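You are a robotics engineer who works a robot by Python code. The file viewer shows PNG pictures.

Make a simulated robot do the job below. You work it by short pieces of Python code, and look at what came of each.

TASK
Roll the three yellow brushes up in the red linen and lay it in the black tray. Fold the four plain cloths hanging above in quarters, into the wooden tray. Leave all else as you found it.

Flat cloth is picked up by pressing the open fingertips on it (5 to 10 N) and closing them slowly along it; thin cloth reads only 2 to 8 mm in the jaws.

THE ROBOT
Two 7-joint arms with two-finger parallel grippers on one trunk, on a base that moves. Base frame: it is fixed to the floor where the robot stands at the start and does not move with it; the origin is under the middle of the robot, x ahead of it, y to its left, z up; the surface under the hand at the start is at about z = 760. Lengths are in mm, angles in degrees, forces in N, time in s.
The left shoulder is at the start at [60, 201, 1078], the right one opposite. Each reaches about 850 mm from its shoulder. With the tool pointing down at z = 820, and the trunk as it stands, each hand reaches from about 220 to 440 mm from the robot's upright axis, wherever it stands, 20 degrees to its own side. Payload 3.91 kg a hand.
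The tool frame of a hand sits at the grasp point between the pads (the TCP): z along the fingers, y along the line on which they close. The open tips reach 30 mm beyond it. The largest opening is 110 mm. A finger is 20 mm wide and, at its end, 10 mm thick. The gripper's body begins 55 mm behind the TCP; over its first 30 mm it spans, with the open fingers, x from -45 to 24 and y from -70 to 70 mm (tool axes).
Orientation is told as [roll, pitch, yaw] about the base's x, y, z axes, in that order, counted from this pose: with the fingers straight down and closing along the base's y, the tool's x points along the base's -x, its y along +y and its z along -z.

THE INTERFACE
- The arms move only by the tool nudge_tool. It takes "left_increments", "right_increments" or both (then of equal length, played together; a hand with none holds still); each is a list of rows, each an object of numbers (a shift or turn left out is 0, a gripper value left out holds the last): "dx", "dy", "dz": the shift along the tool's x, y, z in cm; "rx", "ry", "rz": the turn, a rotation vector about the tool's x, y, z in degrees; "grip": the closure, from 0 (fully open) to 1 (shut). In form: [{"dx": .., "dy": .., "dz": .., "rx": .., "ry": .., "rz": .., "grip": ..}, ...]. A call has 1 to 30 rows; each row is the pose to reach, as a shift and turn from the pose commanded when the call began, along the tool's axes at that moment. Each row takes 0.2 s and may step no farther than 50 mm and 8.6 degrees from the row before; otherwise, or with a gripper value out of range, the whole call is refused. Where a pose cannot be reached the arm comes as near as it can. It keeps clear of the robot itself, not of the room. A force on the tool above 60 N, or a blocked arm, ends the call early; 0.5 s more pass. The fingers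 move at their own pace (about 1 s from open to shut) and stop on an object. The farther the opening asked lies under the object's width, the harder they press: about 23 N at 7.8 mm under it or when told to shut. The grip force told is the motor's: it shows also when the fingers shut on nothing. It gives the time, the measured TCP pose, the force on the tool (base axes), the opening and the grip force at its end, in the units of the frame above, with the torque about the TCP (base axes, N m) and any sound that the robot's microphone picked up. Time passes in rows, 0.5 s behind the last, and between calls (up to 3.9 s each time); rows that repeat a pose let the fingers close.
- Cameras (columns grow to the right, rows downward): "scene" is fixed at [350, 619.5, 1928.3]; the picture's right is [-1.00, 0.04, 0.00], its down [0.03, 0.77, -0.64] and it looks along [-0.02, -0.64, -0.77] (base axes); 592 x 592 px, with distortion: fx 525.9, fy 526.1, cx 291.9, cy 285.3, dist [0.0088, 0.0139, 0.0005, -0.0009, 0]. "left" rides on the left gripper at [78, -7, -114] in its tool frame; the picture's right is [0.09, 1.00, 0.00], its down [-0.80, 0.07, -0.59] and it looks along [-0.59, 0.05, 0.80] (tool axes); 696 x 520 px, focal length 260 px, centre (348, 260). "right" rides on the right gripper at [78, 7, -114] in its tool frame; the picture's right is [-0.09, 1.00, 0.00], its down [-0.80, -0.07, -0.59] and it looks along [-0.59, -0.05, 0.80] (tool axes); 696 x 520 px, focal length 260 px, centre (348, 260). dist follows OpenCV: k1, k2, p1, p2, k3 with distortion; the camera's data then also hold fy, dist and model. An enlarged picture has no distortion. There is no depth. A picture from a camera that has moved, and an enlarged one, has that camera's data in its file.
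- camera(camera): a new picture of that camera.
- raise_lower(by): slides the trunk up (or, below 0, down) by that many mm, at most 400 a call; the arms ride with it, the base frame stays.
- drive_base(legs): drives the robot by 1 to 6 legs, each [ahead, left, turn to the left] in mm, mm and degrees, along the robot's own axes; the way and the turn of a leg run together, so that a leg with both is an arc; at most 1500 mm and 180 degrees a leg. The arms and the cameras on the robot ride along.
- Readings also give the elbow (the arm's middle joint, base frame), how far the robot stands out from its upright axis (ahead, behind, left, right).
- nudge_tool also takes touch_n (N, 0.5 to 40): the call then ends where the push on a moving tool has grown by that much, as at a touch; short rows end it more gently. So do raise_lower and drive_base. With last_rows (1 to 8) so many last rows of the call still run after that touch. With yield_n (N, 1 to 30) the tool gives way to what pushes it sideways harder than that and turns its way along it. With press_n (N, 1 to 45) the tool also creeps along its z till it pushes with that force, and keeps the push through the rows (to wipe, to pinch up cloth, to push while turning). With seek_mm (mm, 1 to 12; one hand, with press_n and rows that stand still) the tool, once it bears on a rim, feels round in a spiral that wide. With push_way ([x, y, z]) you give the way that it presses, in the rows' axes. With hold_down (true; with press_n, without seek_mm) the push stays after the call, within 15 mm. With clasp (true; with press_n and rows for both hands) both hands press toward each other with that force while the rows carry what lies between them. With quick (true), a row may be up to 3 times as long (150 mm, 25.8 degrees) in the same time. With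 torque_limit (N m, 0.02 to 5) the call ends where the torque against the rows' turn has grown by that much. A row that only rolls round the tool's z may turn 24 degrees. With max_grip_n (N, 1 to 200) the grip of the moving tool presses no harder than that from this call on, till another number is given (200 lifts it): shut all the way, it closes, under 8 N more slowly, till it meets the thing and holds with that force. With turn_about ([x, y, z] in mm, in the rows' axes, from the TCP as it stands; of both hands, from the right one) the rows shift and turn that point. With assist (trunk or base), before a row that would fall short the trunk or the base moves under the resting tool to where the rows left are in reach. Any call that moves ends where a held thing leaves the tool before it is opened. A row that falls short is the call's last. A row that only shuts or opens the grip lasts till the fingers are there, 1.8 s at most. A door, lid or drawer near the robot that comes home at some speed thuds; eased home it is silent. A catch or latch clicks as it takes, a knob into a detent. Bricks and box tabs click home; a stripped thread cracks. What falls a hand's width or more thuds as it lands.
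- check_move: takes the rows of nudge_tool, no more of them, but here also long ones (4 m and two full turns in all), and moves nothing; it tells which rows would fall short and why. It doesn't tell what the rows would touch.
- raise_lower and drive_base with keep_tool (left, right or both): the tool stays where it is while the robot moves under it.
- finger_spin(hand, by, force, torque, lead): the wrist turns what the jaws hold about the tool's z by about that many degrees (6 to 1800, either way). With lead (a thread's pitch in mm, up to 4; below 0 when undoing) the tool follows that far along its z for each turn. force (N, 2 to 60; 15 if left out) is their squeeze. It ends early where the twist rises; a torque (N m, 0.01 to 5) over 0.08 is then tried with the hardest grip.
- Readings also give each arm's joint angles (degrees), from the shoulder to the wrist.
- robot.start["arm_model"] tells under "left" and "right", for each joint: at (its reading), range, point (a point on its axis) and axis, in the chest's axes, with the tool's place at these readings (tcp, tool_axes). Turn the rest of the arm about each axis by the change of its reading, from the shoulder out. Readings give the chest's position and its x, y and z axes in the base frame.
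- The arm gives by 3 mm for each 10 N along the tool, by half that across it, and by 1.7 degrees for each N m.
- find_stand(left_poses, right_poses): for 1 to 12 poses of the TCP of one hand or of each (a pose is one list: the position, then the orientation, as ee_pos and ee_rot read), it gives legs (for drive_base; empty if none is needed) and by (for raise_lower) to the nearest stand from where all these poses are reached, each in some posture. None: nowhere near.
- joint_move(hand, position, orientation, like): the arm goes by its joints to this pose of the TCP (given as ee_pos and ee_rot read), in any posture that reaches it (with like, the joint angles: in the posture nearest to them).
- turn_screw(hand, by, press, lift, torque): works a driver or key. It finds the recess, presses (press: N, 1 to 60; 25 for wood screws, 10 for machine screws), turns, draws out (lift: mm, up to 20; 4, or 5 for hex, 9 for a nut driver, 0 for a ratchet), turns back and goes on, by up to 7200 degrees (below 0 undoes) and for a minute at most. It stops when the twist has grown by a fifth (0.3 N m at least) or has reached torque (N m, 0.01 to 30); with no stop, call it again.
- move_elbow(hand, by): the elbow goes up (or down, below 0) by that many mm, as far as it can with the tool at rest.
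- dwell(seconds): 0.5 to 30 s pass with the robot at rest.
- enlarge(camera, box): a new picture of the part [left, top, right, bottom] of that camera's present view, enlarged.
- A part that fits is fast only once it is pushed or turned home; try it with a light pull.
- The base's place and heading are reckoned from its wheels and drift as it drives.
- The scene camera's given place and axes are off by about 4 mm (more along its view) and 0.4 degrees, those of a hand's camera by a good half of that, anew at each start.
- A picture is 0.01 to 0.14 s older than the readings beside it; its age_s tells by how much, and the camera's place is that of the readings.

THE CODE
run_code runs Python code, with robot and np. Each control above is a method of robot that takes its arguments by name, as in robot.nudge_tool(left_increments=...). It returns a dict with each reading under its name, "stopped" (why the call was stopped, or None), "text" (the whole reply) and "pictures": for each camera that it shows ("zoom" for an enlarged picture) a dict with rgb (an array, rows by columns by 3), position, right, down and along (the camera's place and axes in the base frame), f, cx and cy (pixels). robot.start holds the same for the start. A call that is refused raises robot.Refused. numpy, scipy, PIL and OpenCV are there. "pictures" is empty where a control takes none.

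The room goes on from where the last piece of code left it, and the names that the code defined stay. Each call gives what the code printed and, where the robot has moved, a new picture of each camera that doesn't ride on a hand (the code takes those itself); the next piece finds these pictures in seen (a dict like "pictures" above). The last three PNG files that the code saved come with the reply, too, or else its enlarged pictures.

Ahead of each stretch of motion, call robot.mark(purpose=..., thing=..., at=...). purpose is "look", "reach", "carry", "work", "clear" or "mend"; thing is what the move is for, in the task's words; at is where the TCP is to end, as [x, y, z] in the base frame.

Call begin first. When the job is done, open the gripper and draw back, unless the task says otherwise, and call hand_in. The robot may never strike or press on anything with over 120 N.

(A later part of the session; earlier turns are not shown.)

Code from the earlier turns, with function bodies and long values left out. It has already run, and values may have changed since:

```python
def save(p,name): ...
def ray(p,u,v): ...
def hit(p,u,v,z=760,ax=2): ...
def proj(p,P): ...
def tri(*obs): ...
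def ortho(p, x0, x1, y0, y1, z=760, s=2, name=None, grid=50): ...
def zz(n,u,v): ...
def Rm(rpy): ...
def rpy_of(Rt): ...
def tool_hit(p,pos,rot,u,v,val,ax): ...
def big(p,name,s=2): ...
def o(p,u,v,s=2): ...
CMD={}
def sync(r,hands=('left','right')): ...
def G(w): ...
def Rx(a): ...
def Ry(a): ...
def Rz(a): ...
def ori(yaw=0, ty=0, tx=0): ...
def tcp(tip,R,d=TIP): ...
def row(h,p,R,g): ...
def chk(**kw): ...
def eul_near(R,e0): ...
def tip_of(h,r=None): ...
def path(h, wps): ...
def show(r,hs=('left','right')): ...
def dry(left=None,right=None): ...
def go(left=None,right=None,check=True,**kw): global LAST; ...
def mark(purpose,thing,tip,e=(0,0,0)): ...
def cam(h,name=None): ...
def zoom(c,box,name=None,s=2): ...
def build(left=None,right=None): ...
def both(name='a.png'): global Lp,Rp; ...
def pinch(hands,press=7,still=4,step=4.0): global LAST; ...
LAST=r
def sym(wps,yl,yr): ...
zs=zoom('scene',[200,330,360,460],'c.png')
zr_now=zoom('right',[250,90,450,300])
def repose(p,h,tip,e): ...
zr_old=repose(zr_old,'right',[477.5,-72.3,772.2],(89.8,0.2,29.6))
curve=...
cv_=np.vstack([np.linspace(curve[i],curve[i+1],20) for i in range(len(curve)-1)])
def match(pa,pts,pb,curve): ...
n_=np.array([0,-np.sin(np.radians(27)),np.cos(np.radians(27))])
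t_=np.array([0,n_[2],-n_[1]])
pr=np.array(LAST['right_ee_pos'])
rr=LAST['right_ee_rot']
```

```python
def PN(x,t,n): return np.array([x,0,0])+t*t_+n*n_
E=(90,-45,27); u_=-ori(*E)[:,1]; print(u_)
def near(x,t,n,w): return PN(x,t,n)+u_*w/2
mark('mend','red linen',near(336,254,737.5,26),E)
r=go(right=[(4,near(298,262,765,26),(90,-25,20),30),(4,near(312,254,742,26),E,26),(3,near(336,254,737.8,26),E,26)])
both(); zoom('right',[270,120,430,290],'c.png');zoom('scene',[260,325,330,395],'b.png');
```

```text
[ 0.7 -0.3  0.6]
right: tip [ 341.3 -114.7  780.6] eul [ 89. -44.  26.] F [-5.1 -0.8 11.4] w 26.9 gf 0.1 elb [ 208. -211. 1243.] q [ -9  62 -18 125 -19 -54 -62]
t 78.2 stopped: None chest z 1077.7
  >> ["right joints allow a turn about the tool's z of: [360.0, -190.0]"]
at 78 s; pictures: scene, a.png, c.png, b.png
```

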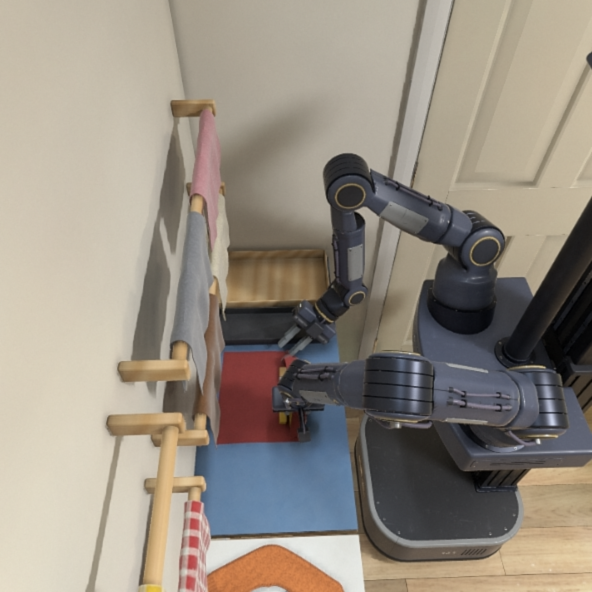

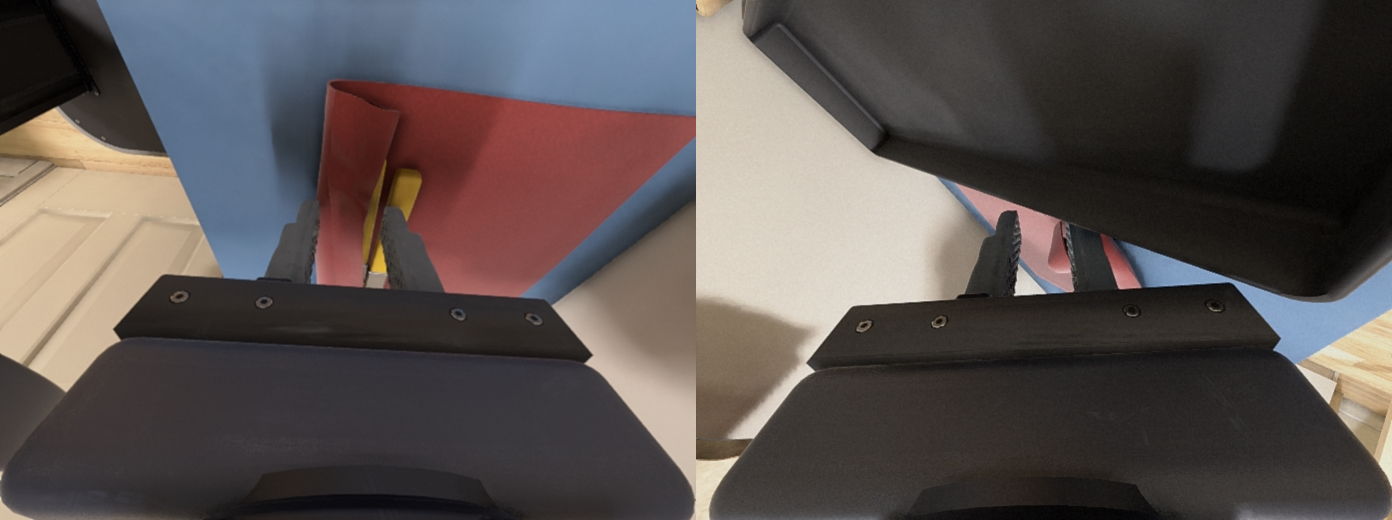

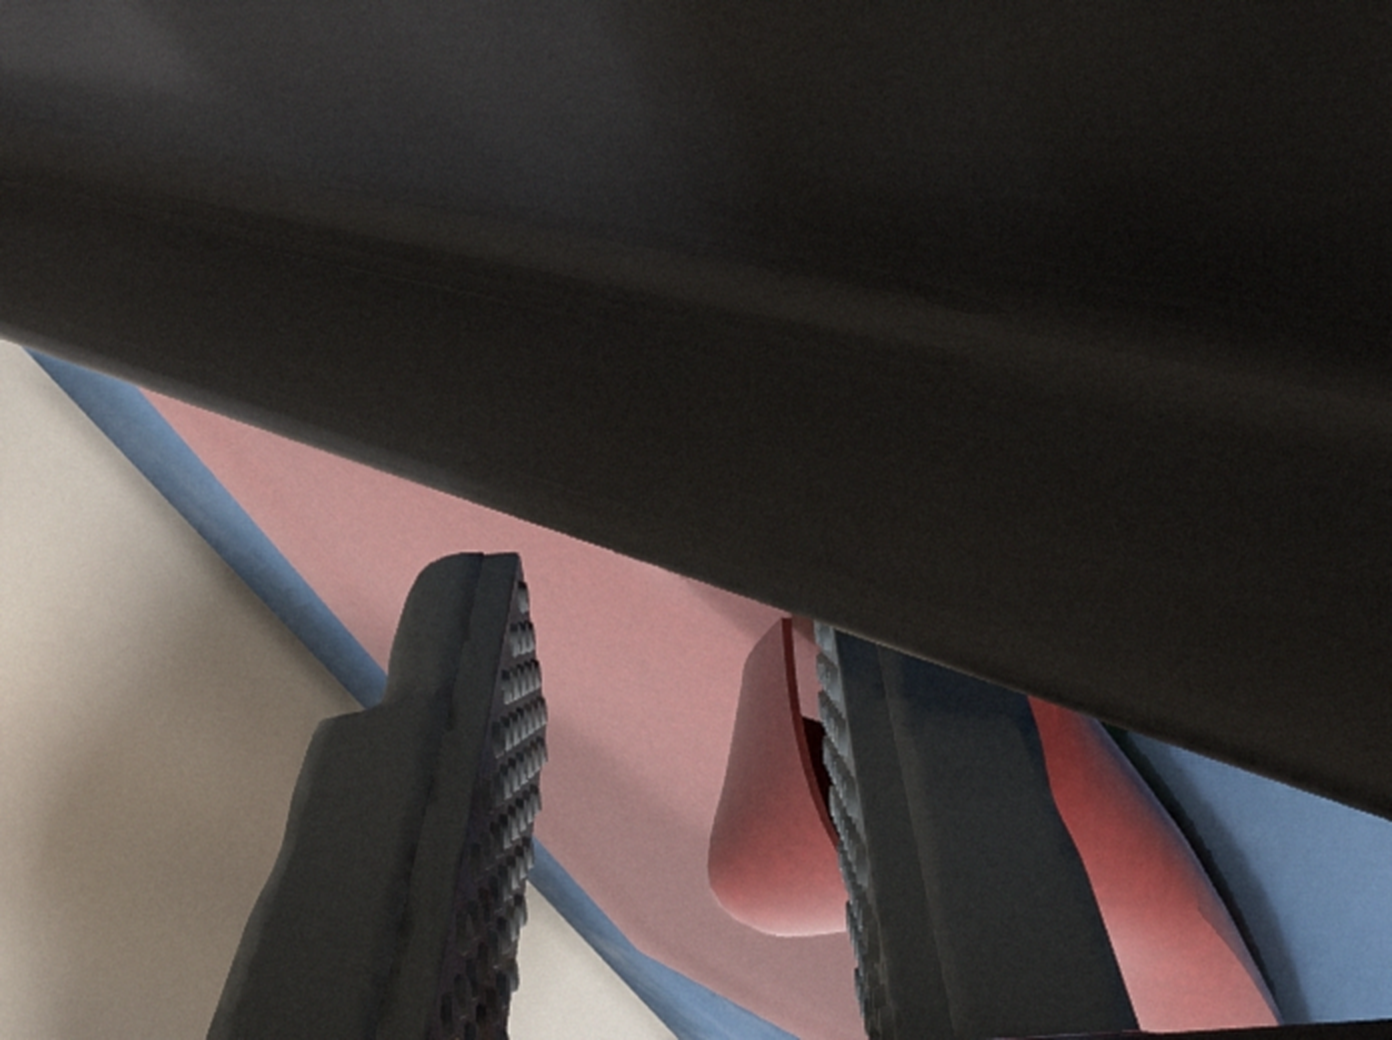

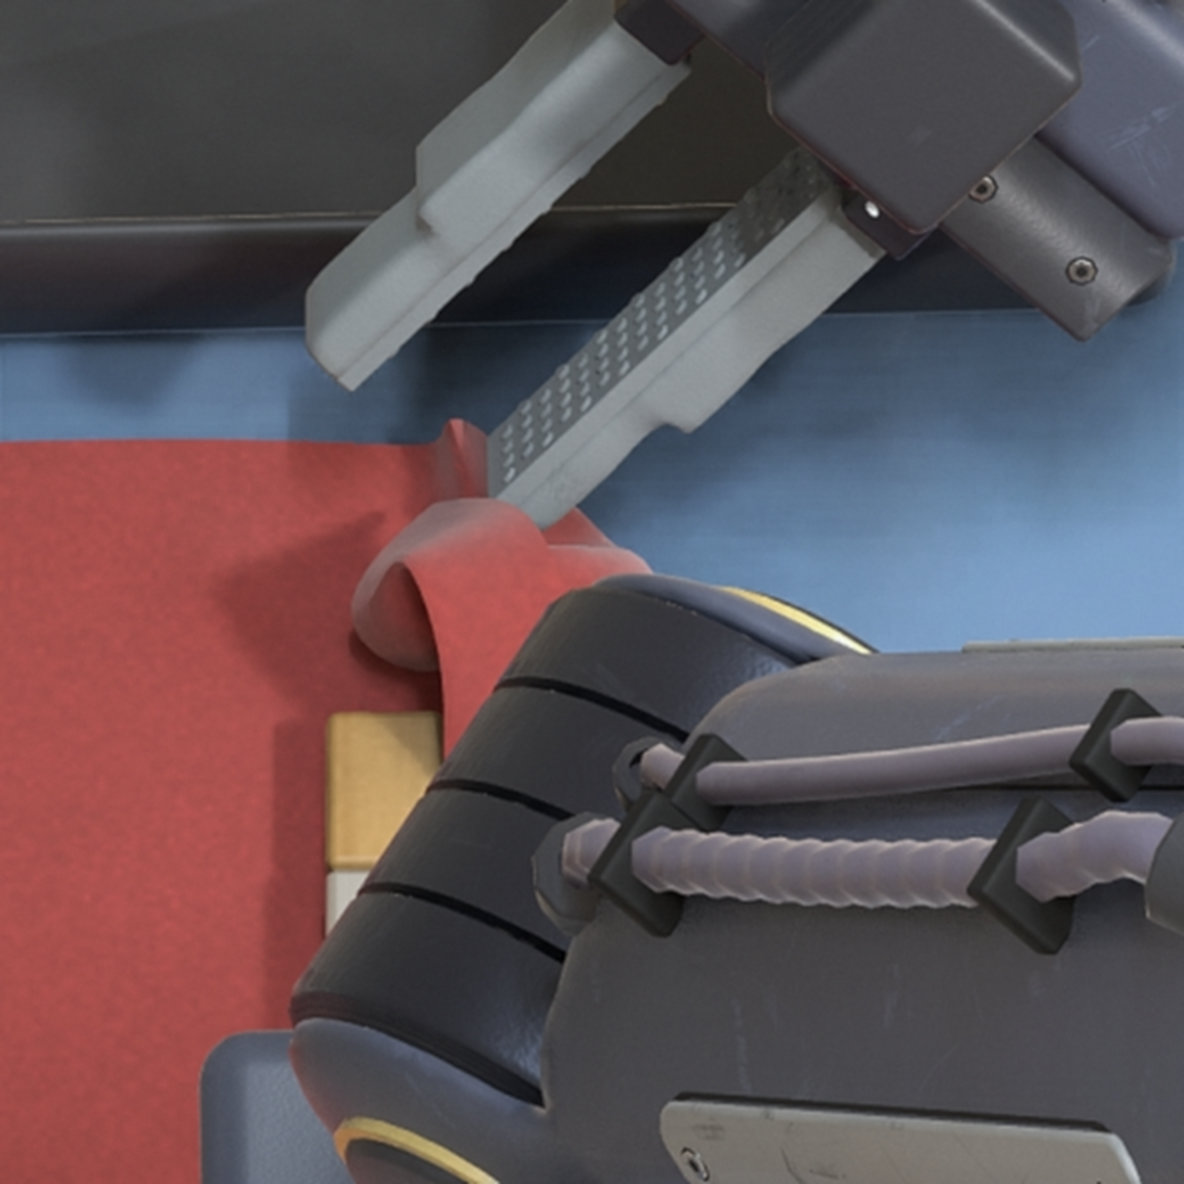

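```python
print(LAST['right_ft_torque'])
mark('mend','red linen',[318,-70,800],(90,0,8))
r=go(right=[(2,[332,-118,797],(90,-42,24),None),(6,[318,-75,802],(90,0,8),37)])
both(); zr_now=zoom('right',[250,90,450,300],'c.png');zs=zoom('scene',[260,325,330,395],'b.png');
```

```text
[-0.17, 0.54, -0.02]
right: tip [317.8 -76.1 799.5] eul [89.8 -0.   8. ] F [-0.5 -0.1  0. ] w 35.4 gf 0.1 elb [ 177. -225. 1288.] q [-11  53  -1 101 -23  31 -60]
t 80.8 stopped: None chest z 1077.6
  >> ["right joints allow a turn about the tool's z of: [300.0, -140.0]"]
at 81 s; pictures: scene, a.png, c.png, b.png
```

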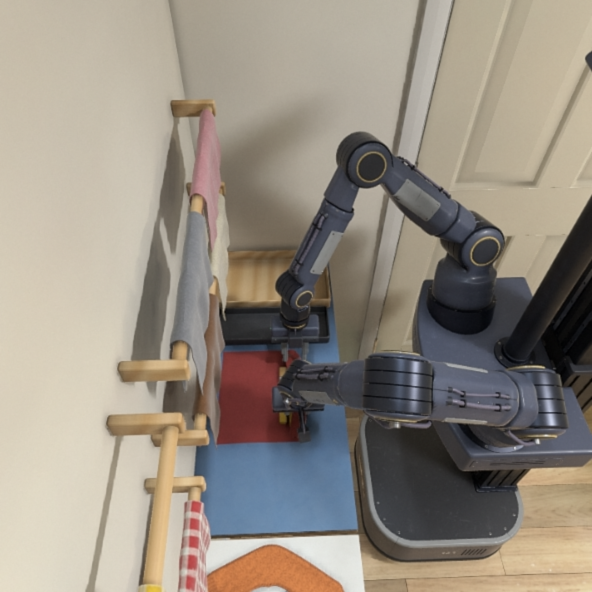

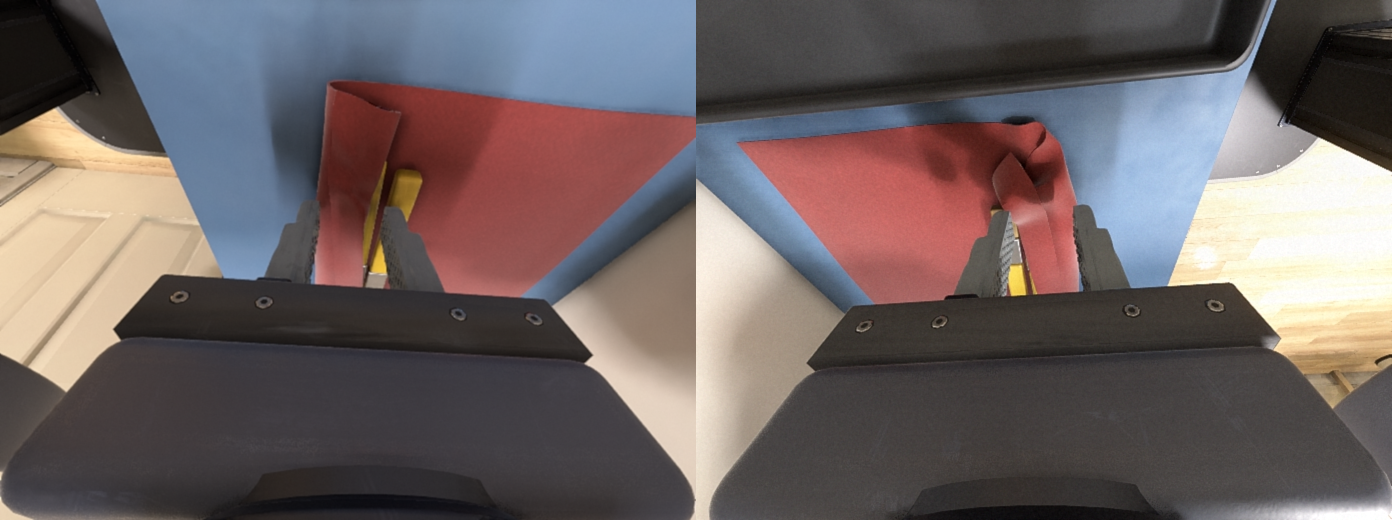

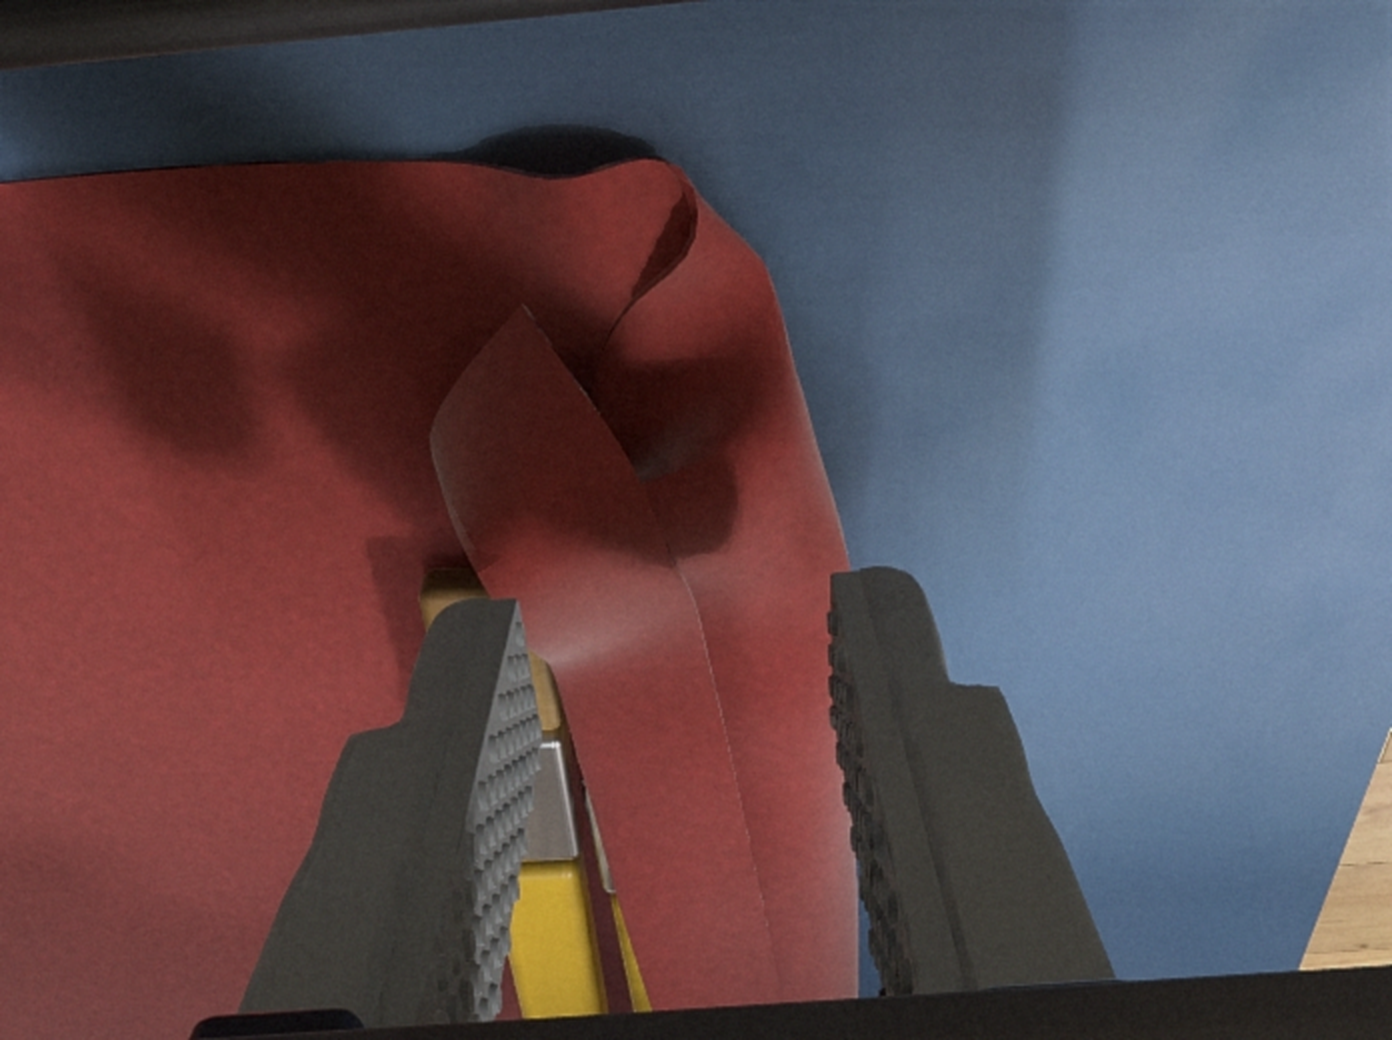

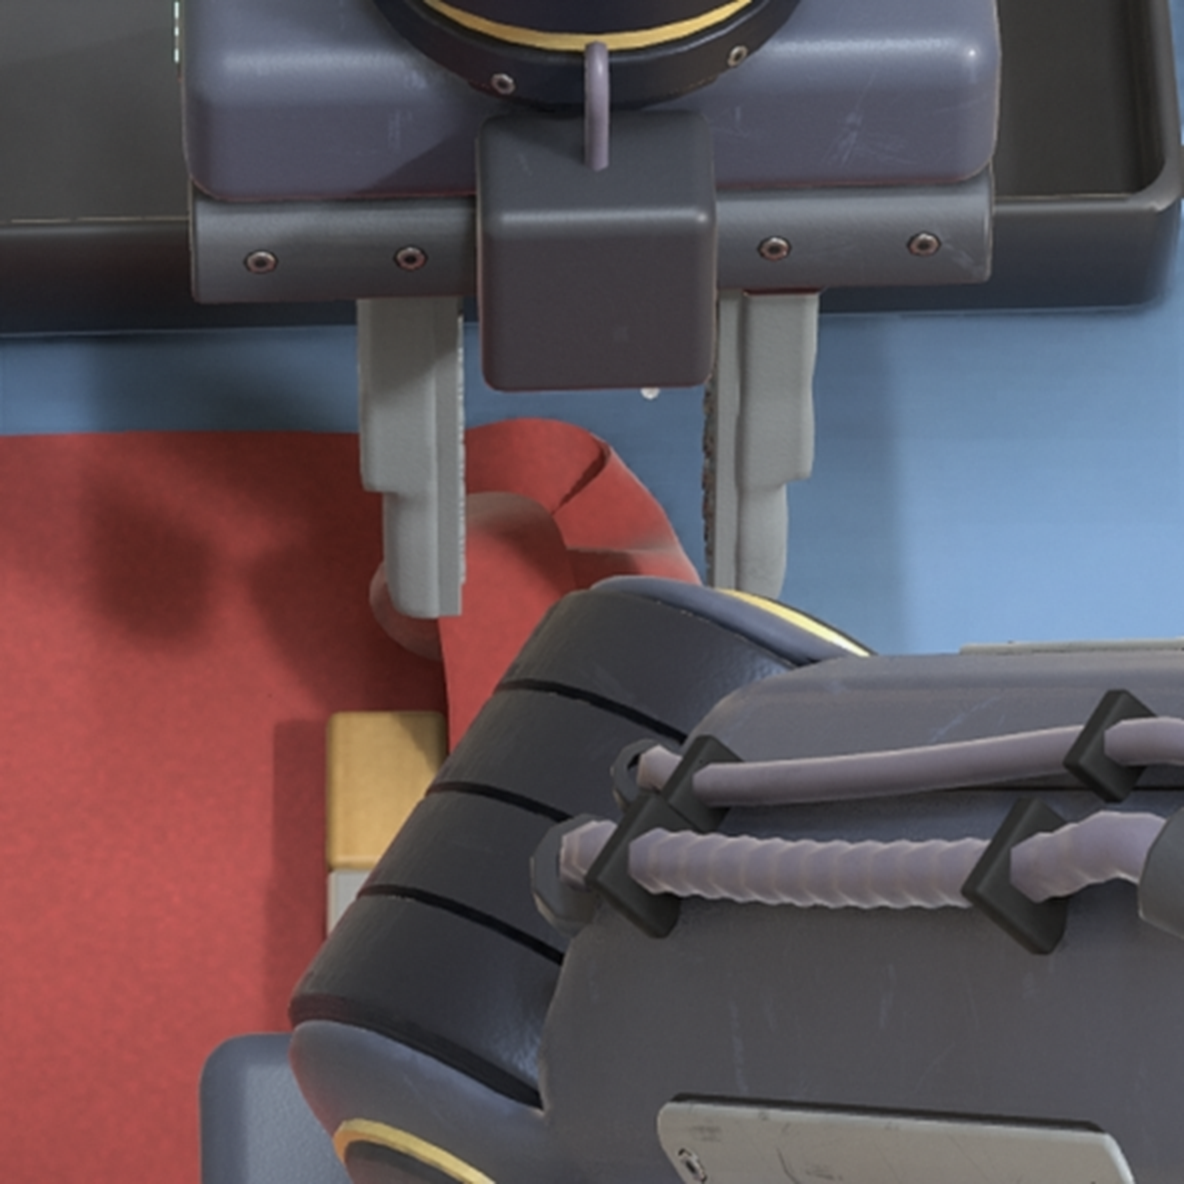

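```python
for (u,v),zs_ in [((525,305),(765,775)),((600,415),(778,786)),((640,475),(780,788)),((675,560),(780,786)),((697,610),(778,783)),((715,680),(776,780)),((745,810),(776,778))]:
    print((u,v),[hit(*o(zr_now,u,v),z=z) for z in zs_])
print('crease',[hit(*o(zr_now,u,v),z=778) for u,v in [(480,570),(550,660),(590,800)]])
print('scene edge',[hit(*o(zs,u,v),z=z) for u,v,z in [(555,515,786),(572,585,783)]])
big(zoom('right',[300,130,400,230]),'a.png'); big(zoom('left',[290,70,420,210]),'b.png')
```

```text
(525, 305) [array([ 335.5, -108.9,  765. ]), array([ 334.1, -112.7,  775. ])]
(600, 415) [array([326.7, -99.5, 778. ]), array([ 325.9, -103.4,  786. ])]
(640, 475) [array([322.6, -92. , 780. ]), array([321.9, -96.3, 788. ])]
(675, 560) [array([319.3, -79. , 780. ]), array([319. , -82.8, 786. ])]
(697, 610) [array([317.1, -69.4, 778. ]), array([316.9, -72.8, 783. ])]
(715, 680) [array([315.6, -55.4, 776. ]), array([315.5, -58.4, 780. ])]
(745, 810) [array([312.7, -28.3, 776. ]), array([312.7, -30.2, 778. ])]
crease [array([346.2, -78.8, 778. ]), array([339.1, -62.9, 778. ]), array([337.3, -34.9, 778. ])]
scene edge [array([320.9, -97.3, 786. ]), array([318.8, -86.8, 783. ])]
at 81 s; pictures: a.png, b.png
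```

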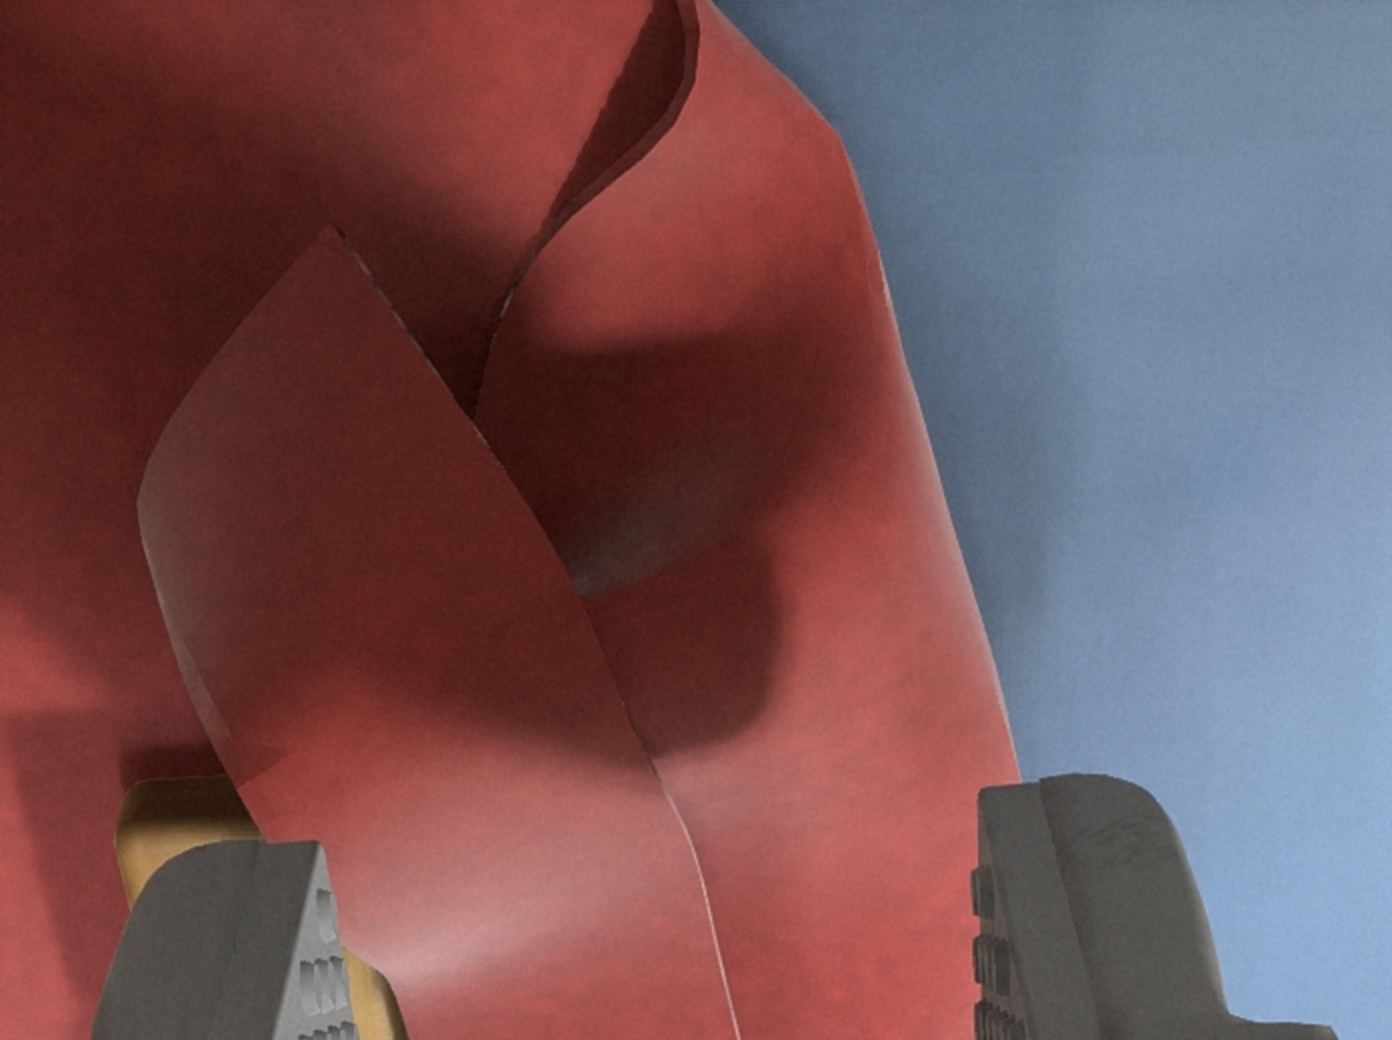

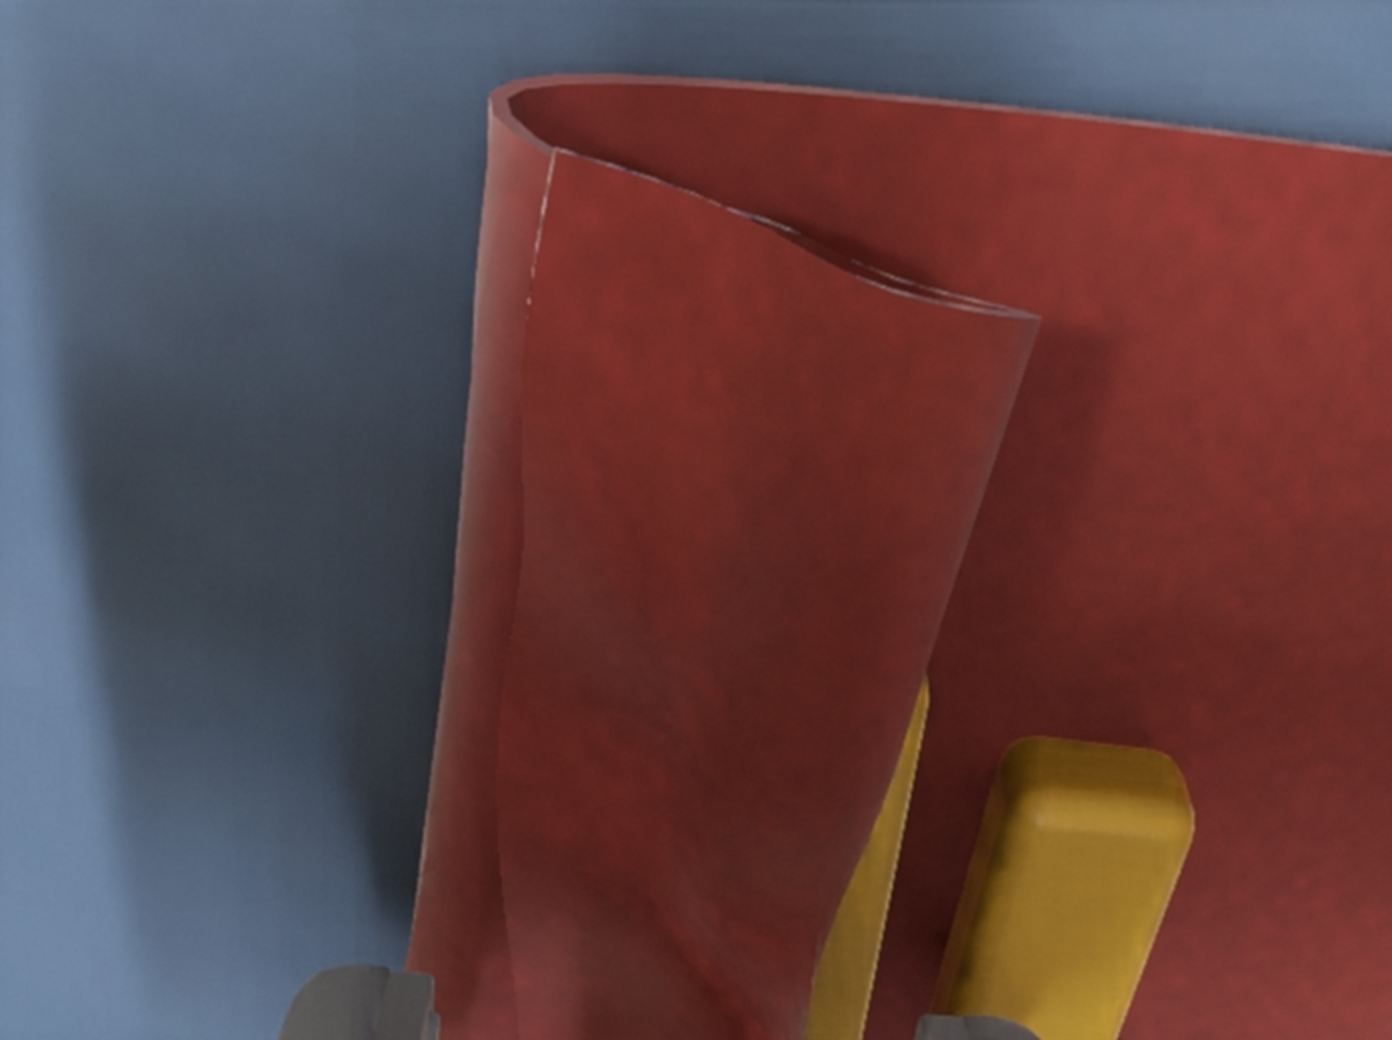

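```python
mark('mend','red linen',[304,108,764.5],(-90,0,0))
Lw=[(4,[356,108,792],(-90,0,0),0),(3,[355,108,764.5],None,0),(7,[304,108,764.5],None,0)]
Rw=[(4,[367,-90,797],(90,0,0),0),(3,[366,-90,765],None,0),(7,[306,-90,765],None,0)]
r=go(left=Lw,right=Rw)
both(); zoom('left',[230,110,450,300],'b.png');zoom('right',[250,110,470,300],'c.png');
```

```text
left: tip [303.6 108.5 762.3] eul [-90.2  -0.2  -0.3] F [ 0.4 -0.1  0.2] w 0.0 gf 18.0 elb [ 191.  217. 1270.] q [-10  57  -2 103 -38  29 -46]
right: tip [305.5 -91.5 762. ] eul [89.7 -0.2  0.1] F [ 0.2 -0.1  0.1] w 0.0 gf 18.7 elb [ 187. -181. 1274.] q [-18  58  -8 101 -28  28 -52]
t 84.0 stopped: None chest z 1077.6
  >> ["left joints allow a turn about the tool's z of: [150.0, -300.0]", "right joints allow a turn about the tool's z of: [300.0, -150.0]"]
at 84 s; pictures: scene, a.png, b.png, c.png
```

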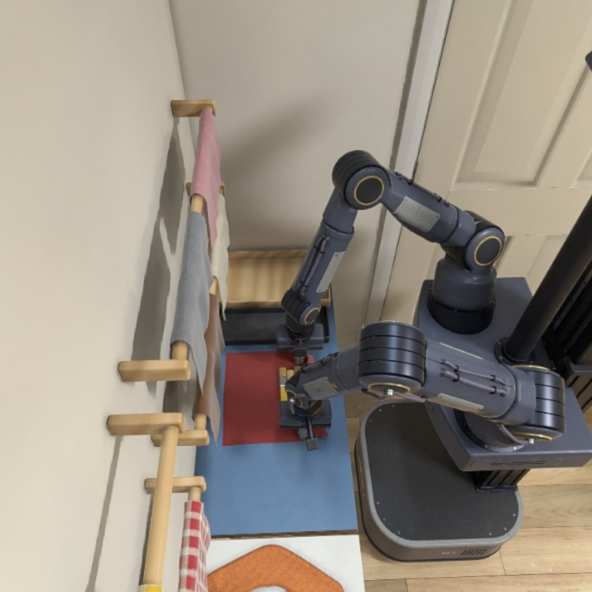

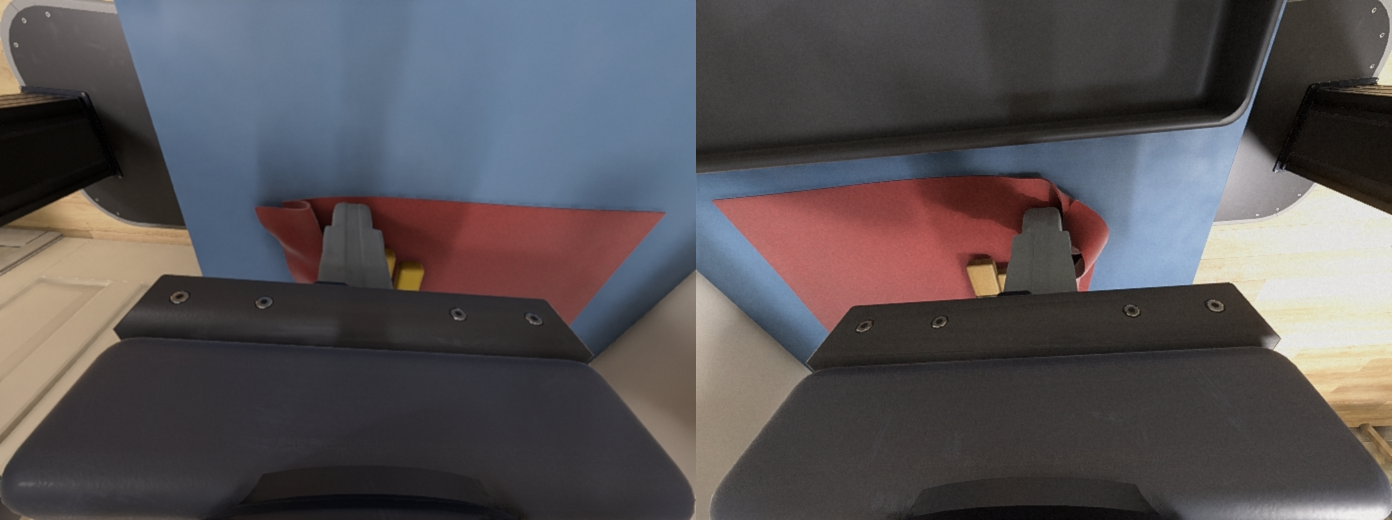

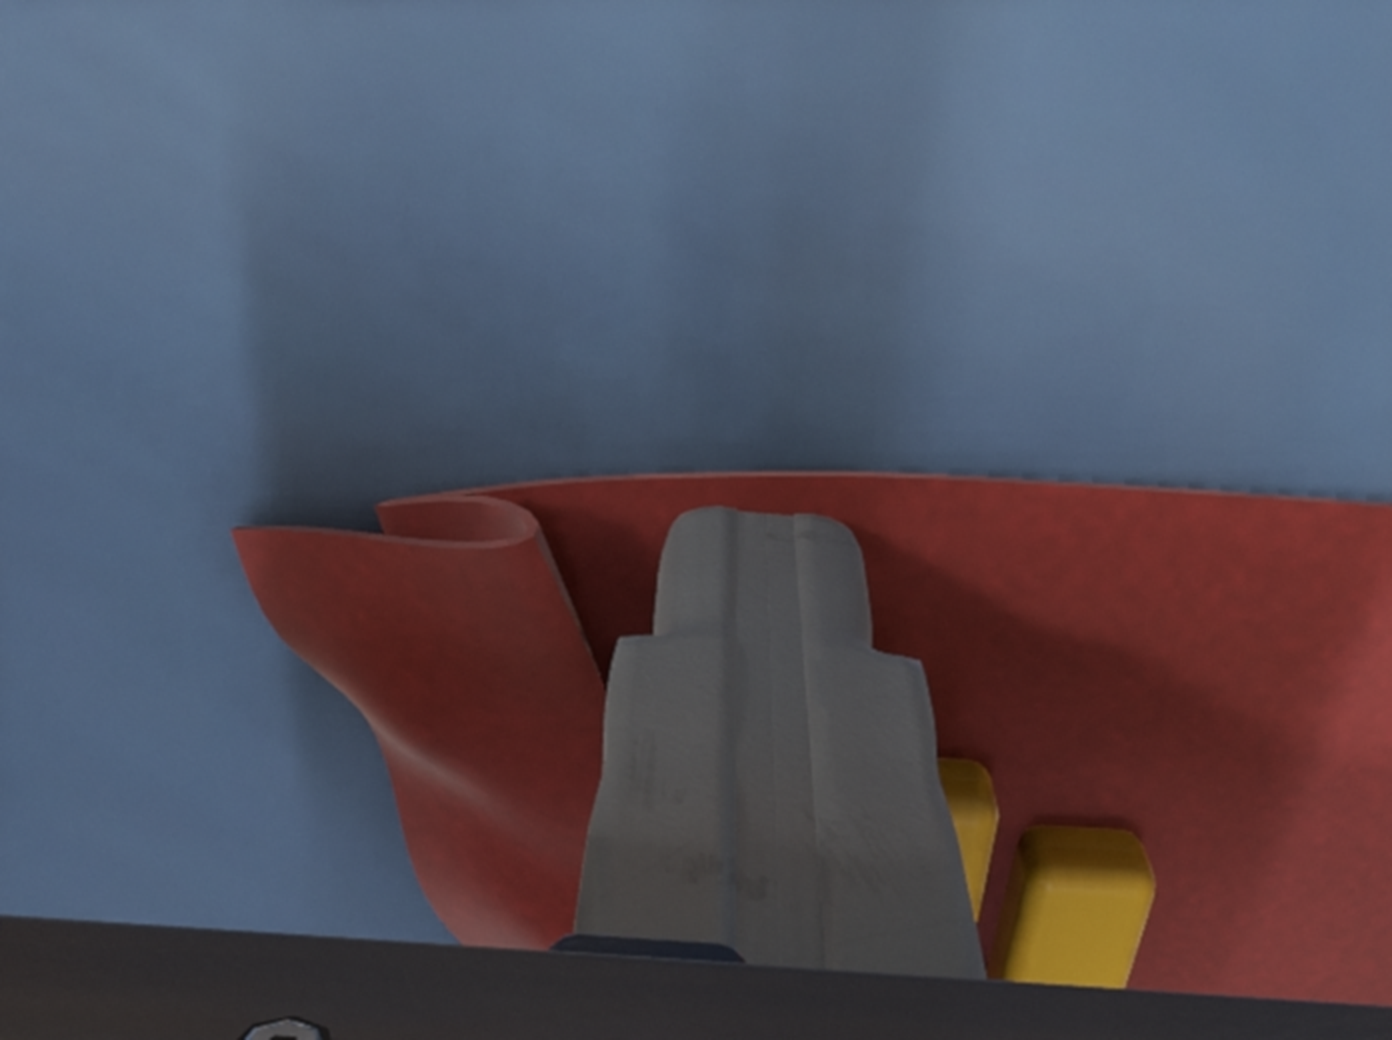

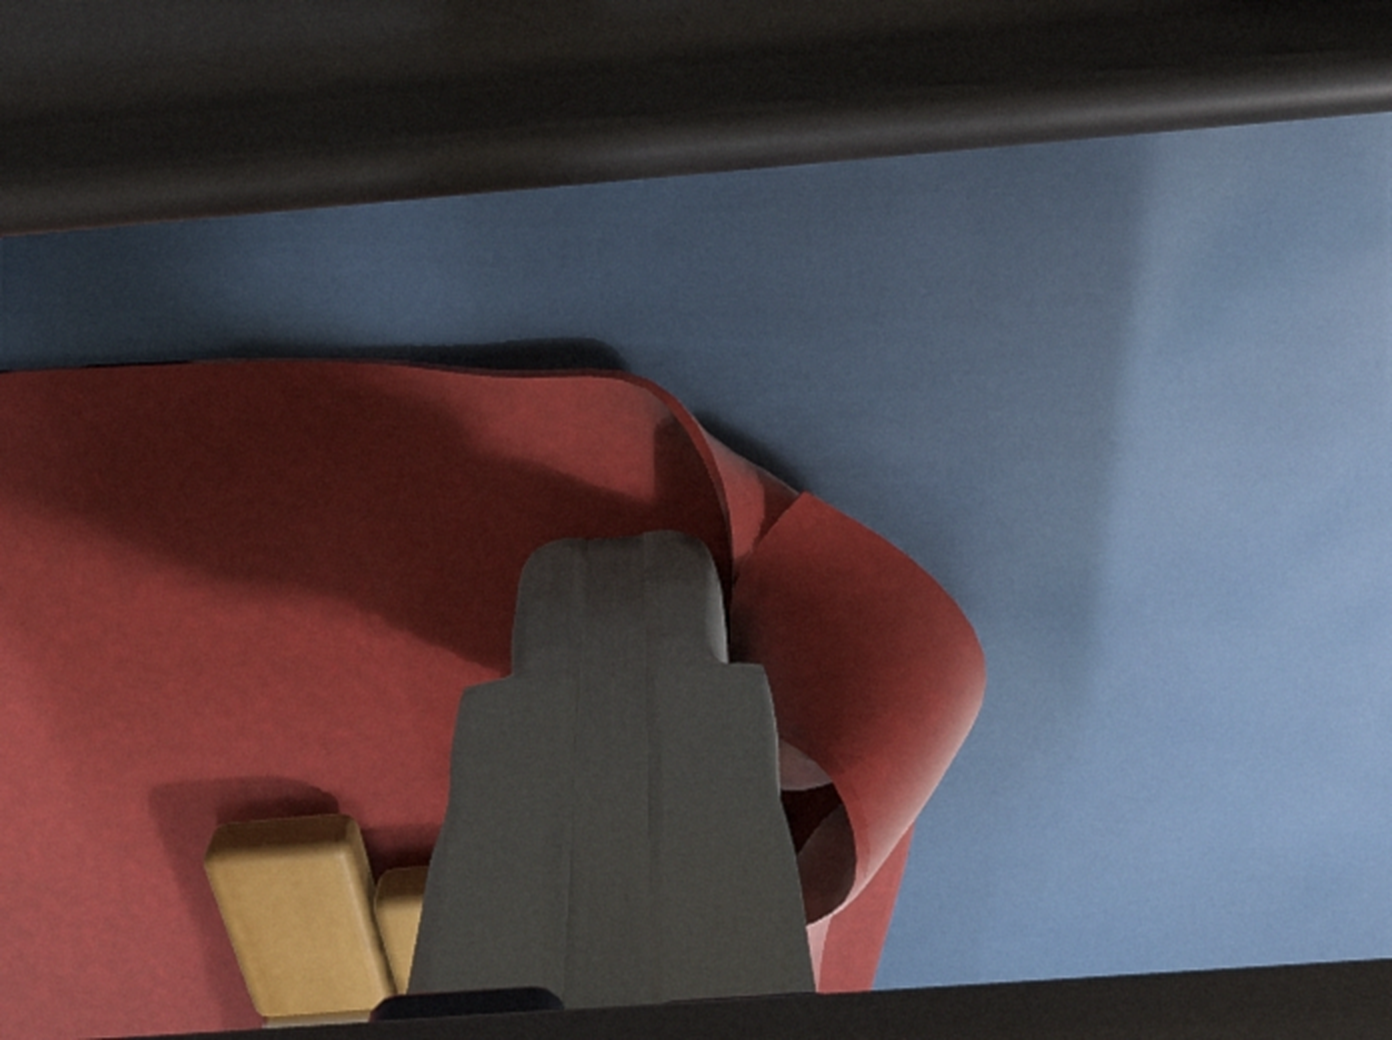

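```python
sync(LAST); CMD['left'][2]=CMD['right'][2]=1.
mark('mend','red linen',[262,80,812],(-90,0,0))
r=go(left=[(2,[304,108,800],None,10),(4,[262,80,812],(-90,-8,-8),44)],right=[(2,[306,-91,800],None,10),(4,[262,-68,812],(90,-8,8),44)])
both(); zl=zoom('left',[250,100,450,300],'b.png');zr=zoom('right',[250,100,450,300],'c.png');
```

```text
left: tip [262.6  79.6 812. ] eul [-89.7  -7.8  -7.8] F [0.2 0.3 0.1] w 44.2 gf 0.2 elb [ 142.  210. 1327.] q [-19  46  -7 119 -41  14 -37]
right: tip [262.4 -66.9 812.2] eul [90.2 -7.8  7.5] F [-0.1 -0.2 -0.2] w 44.2 gf 0.0 elb [ 138. -184. 1330.] q [-24  47 -11 118 -29  13 -46]
t 86.0 stopped: None chest z 1077.6
  >> ["left joints allow a turn about the tool's z of: [160.0, -310.0]", "right joints allow a turn about the tool's z of: [310.0, -160.0]"]
at 86 s; pictures: scene, a.png, b.png, c.png
```

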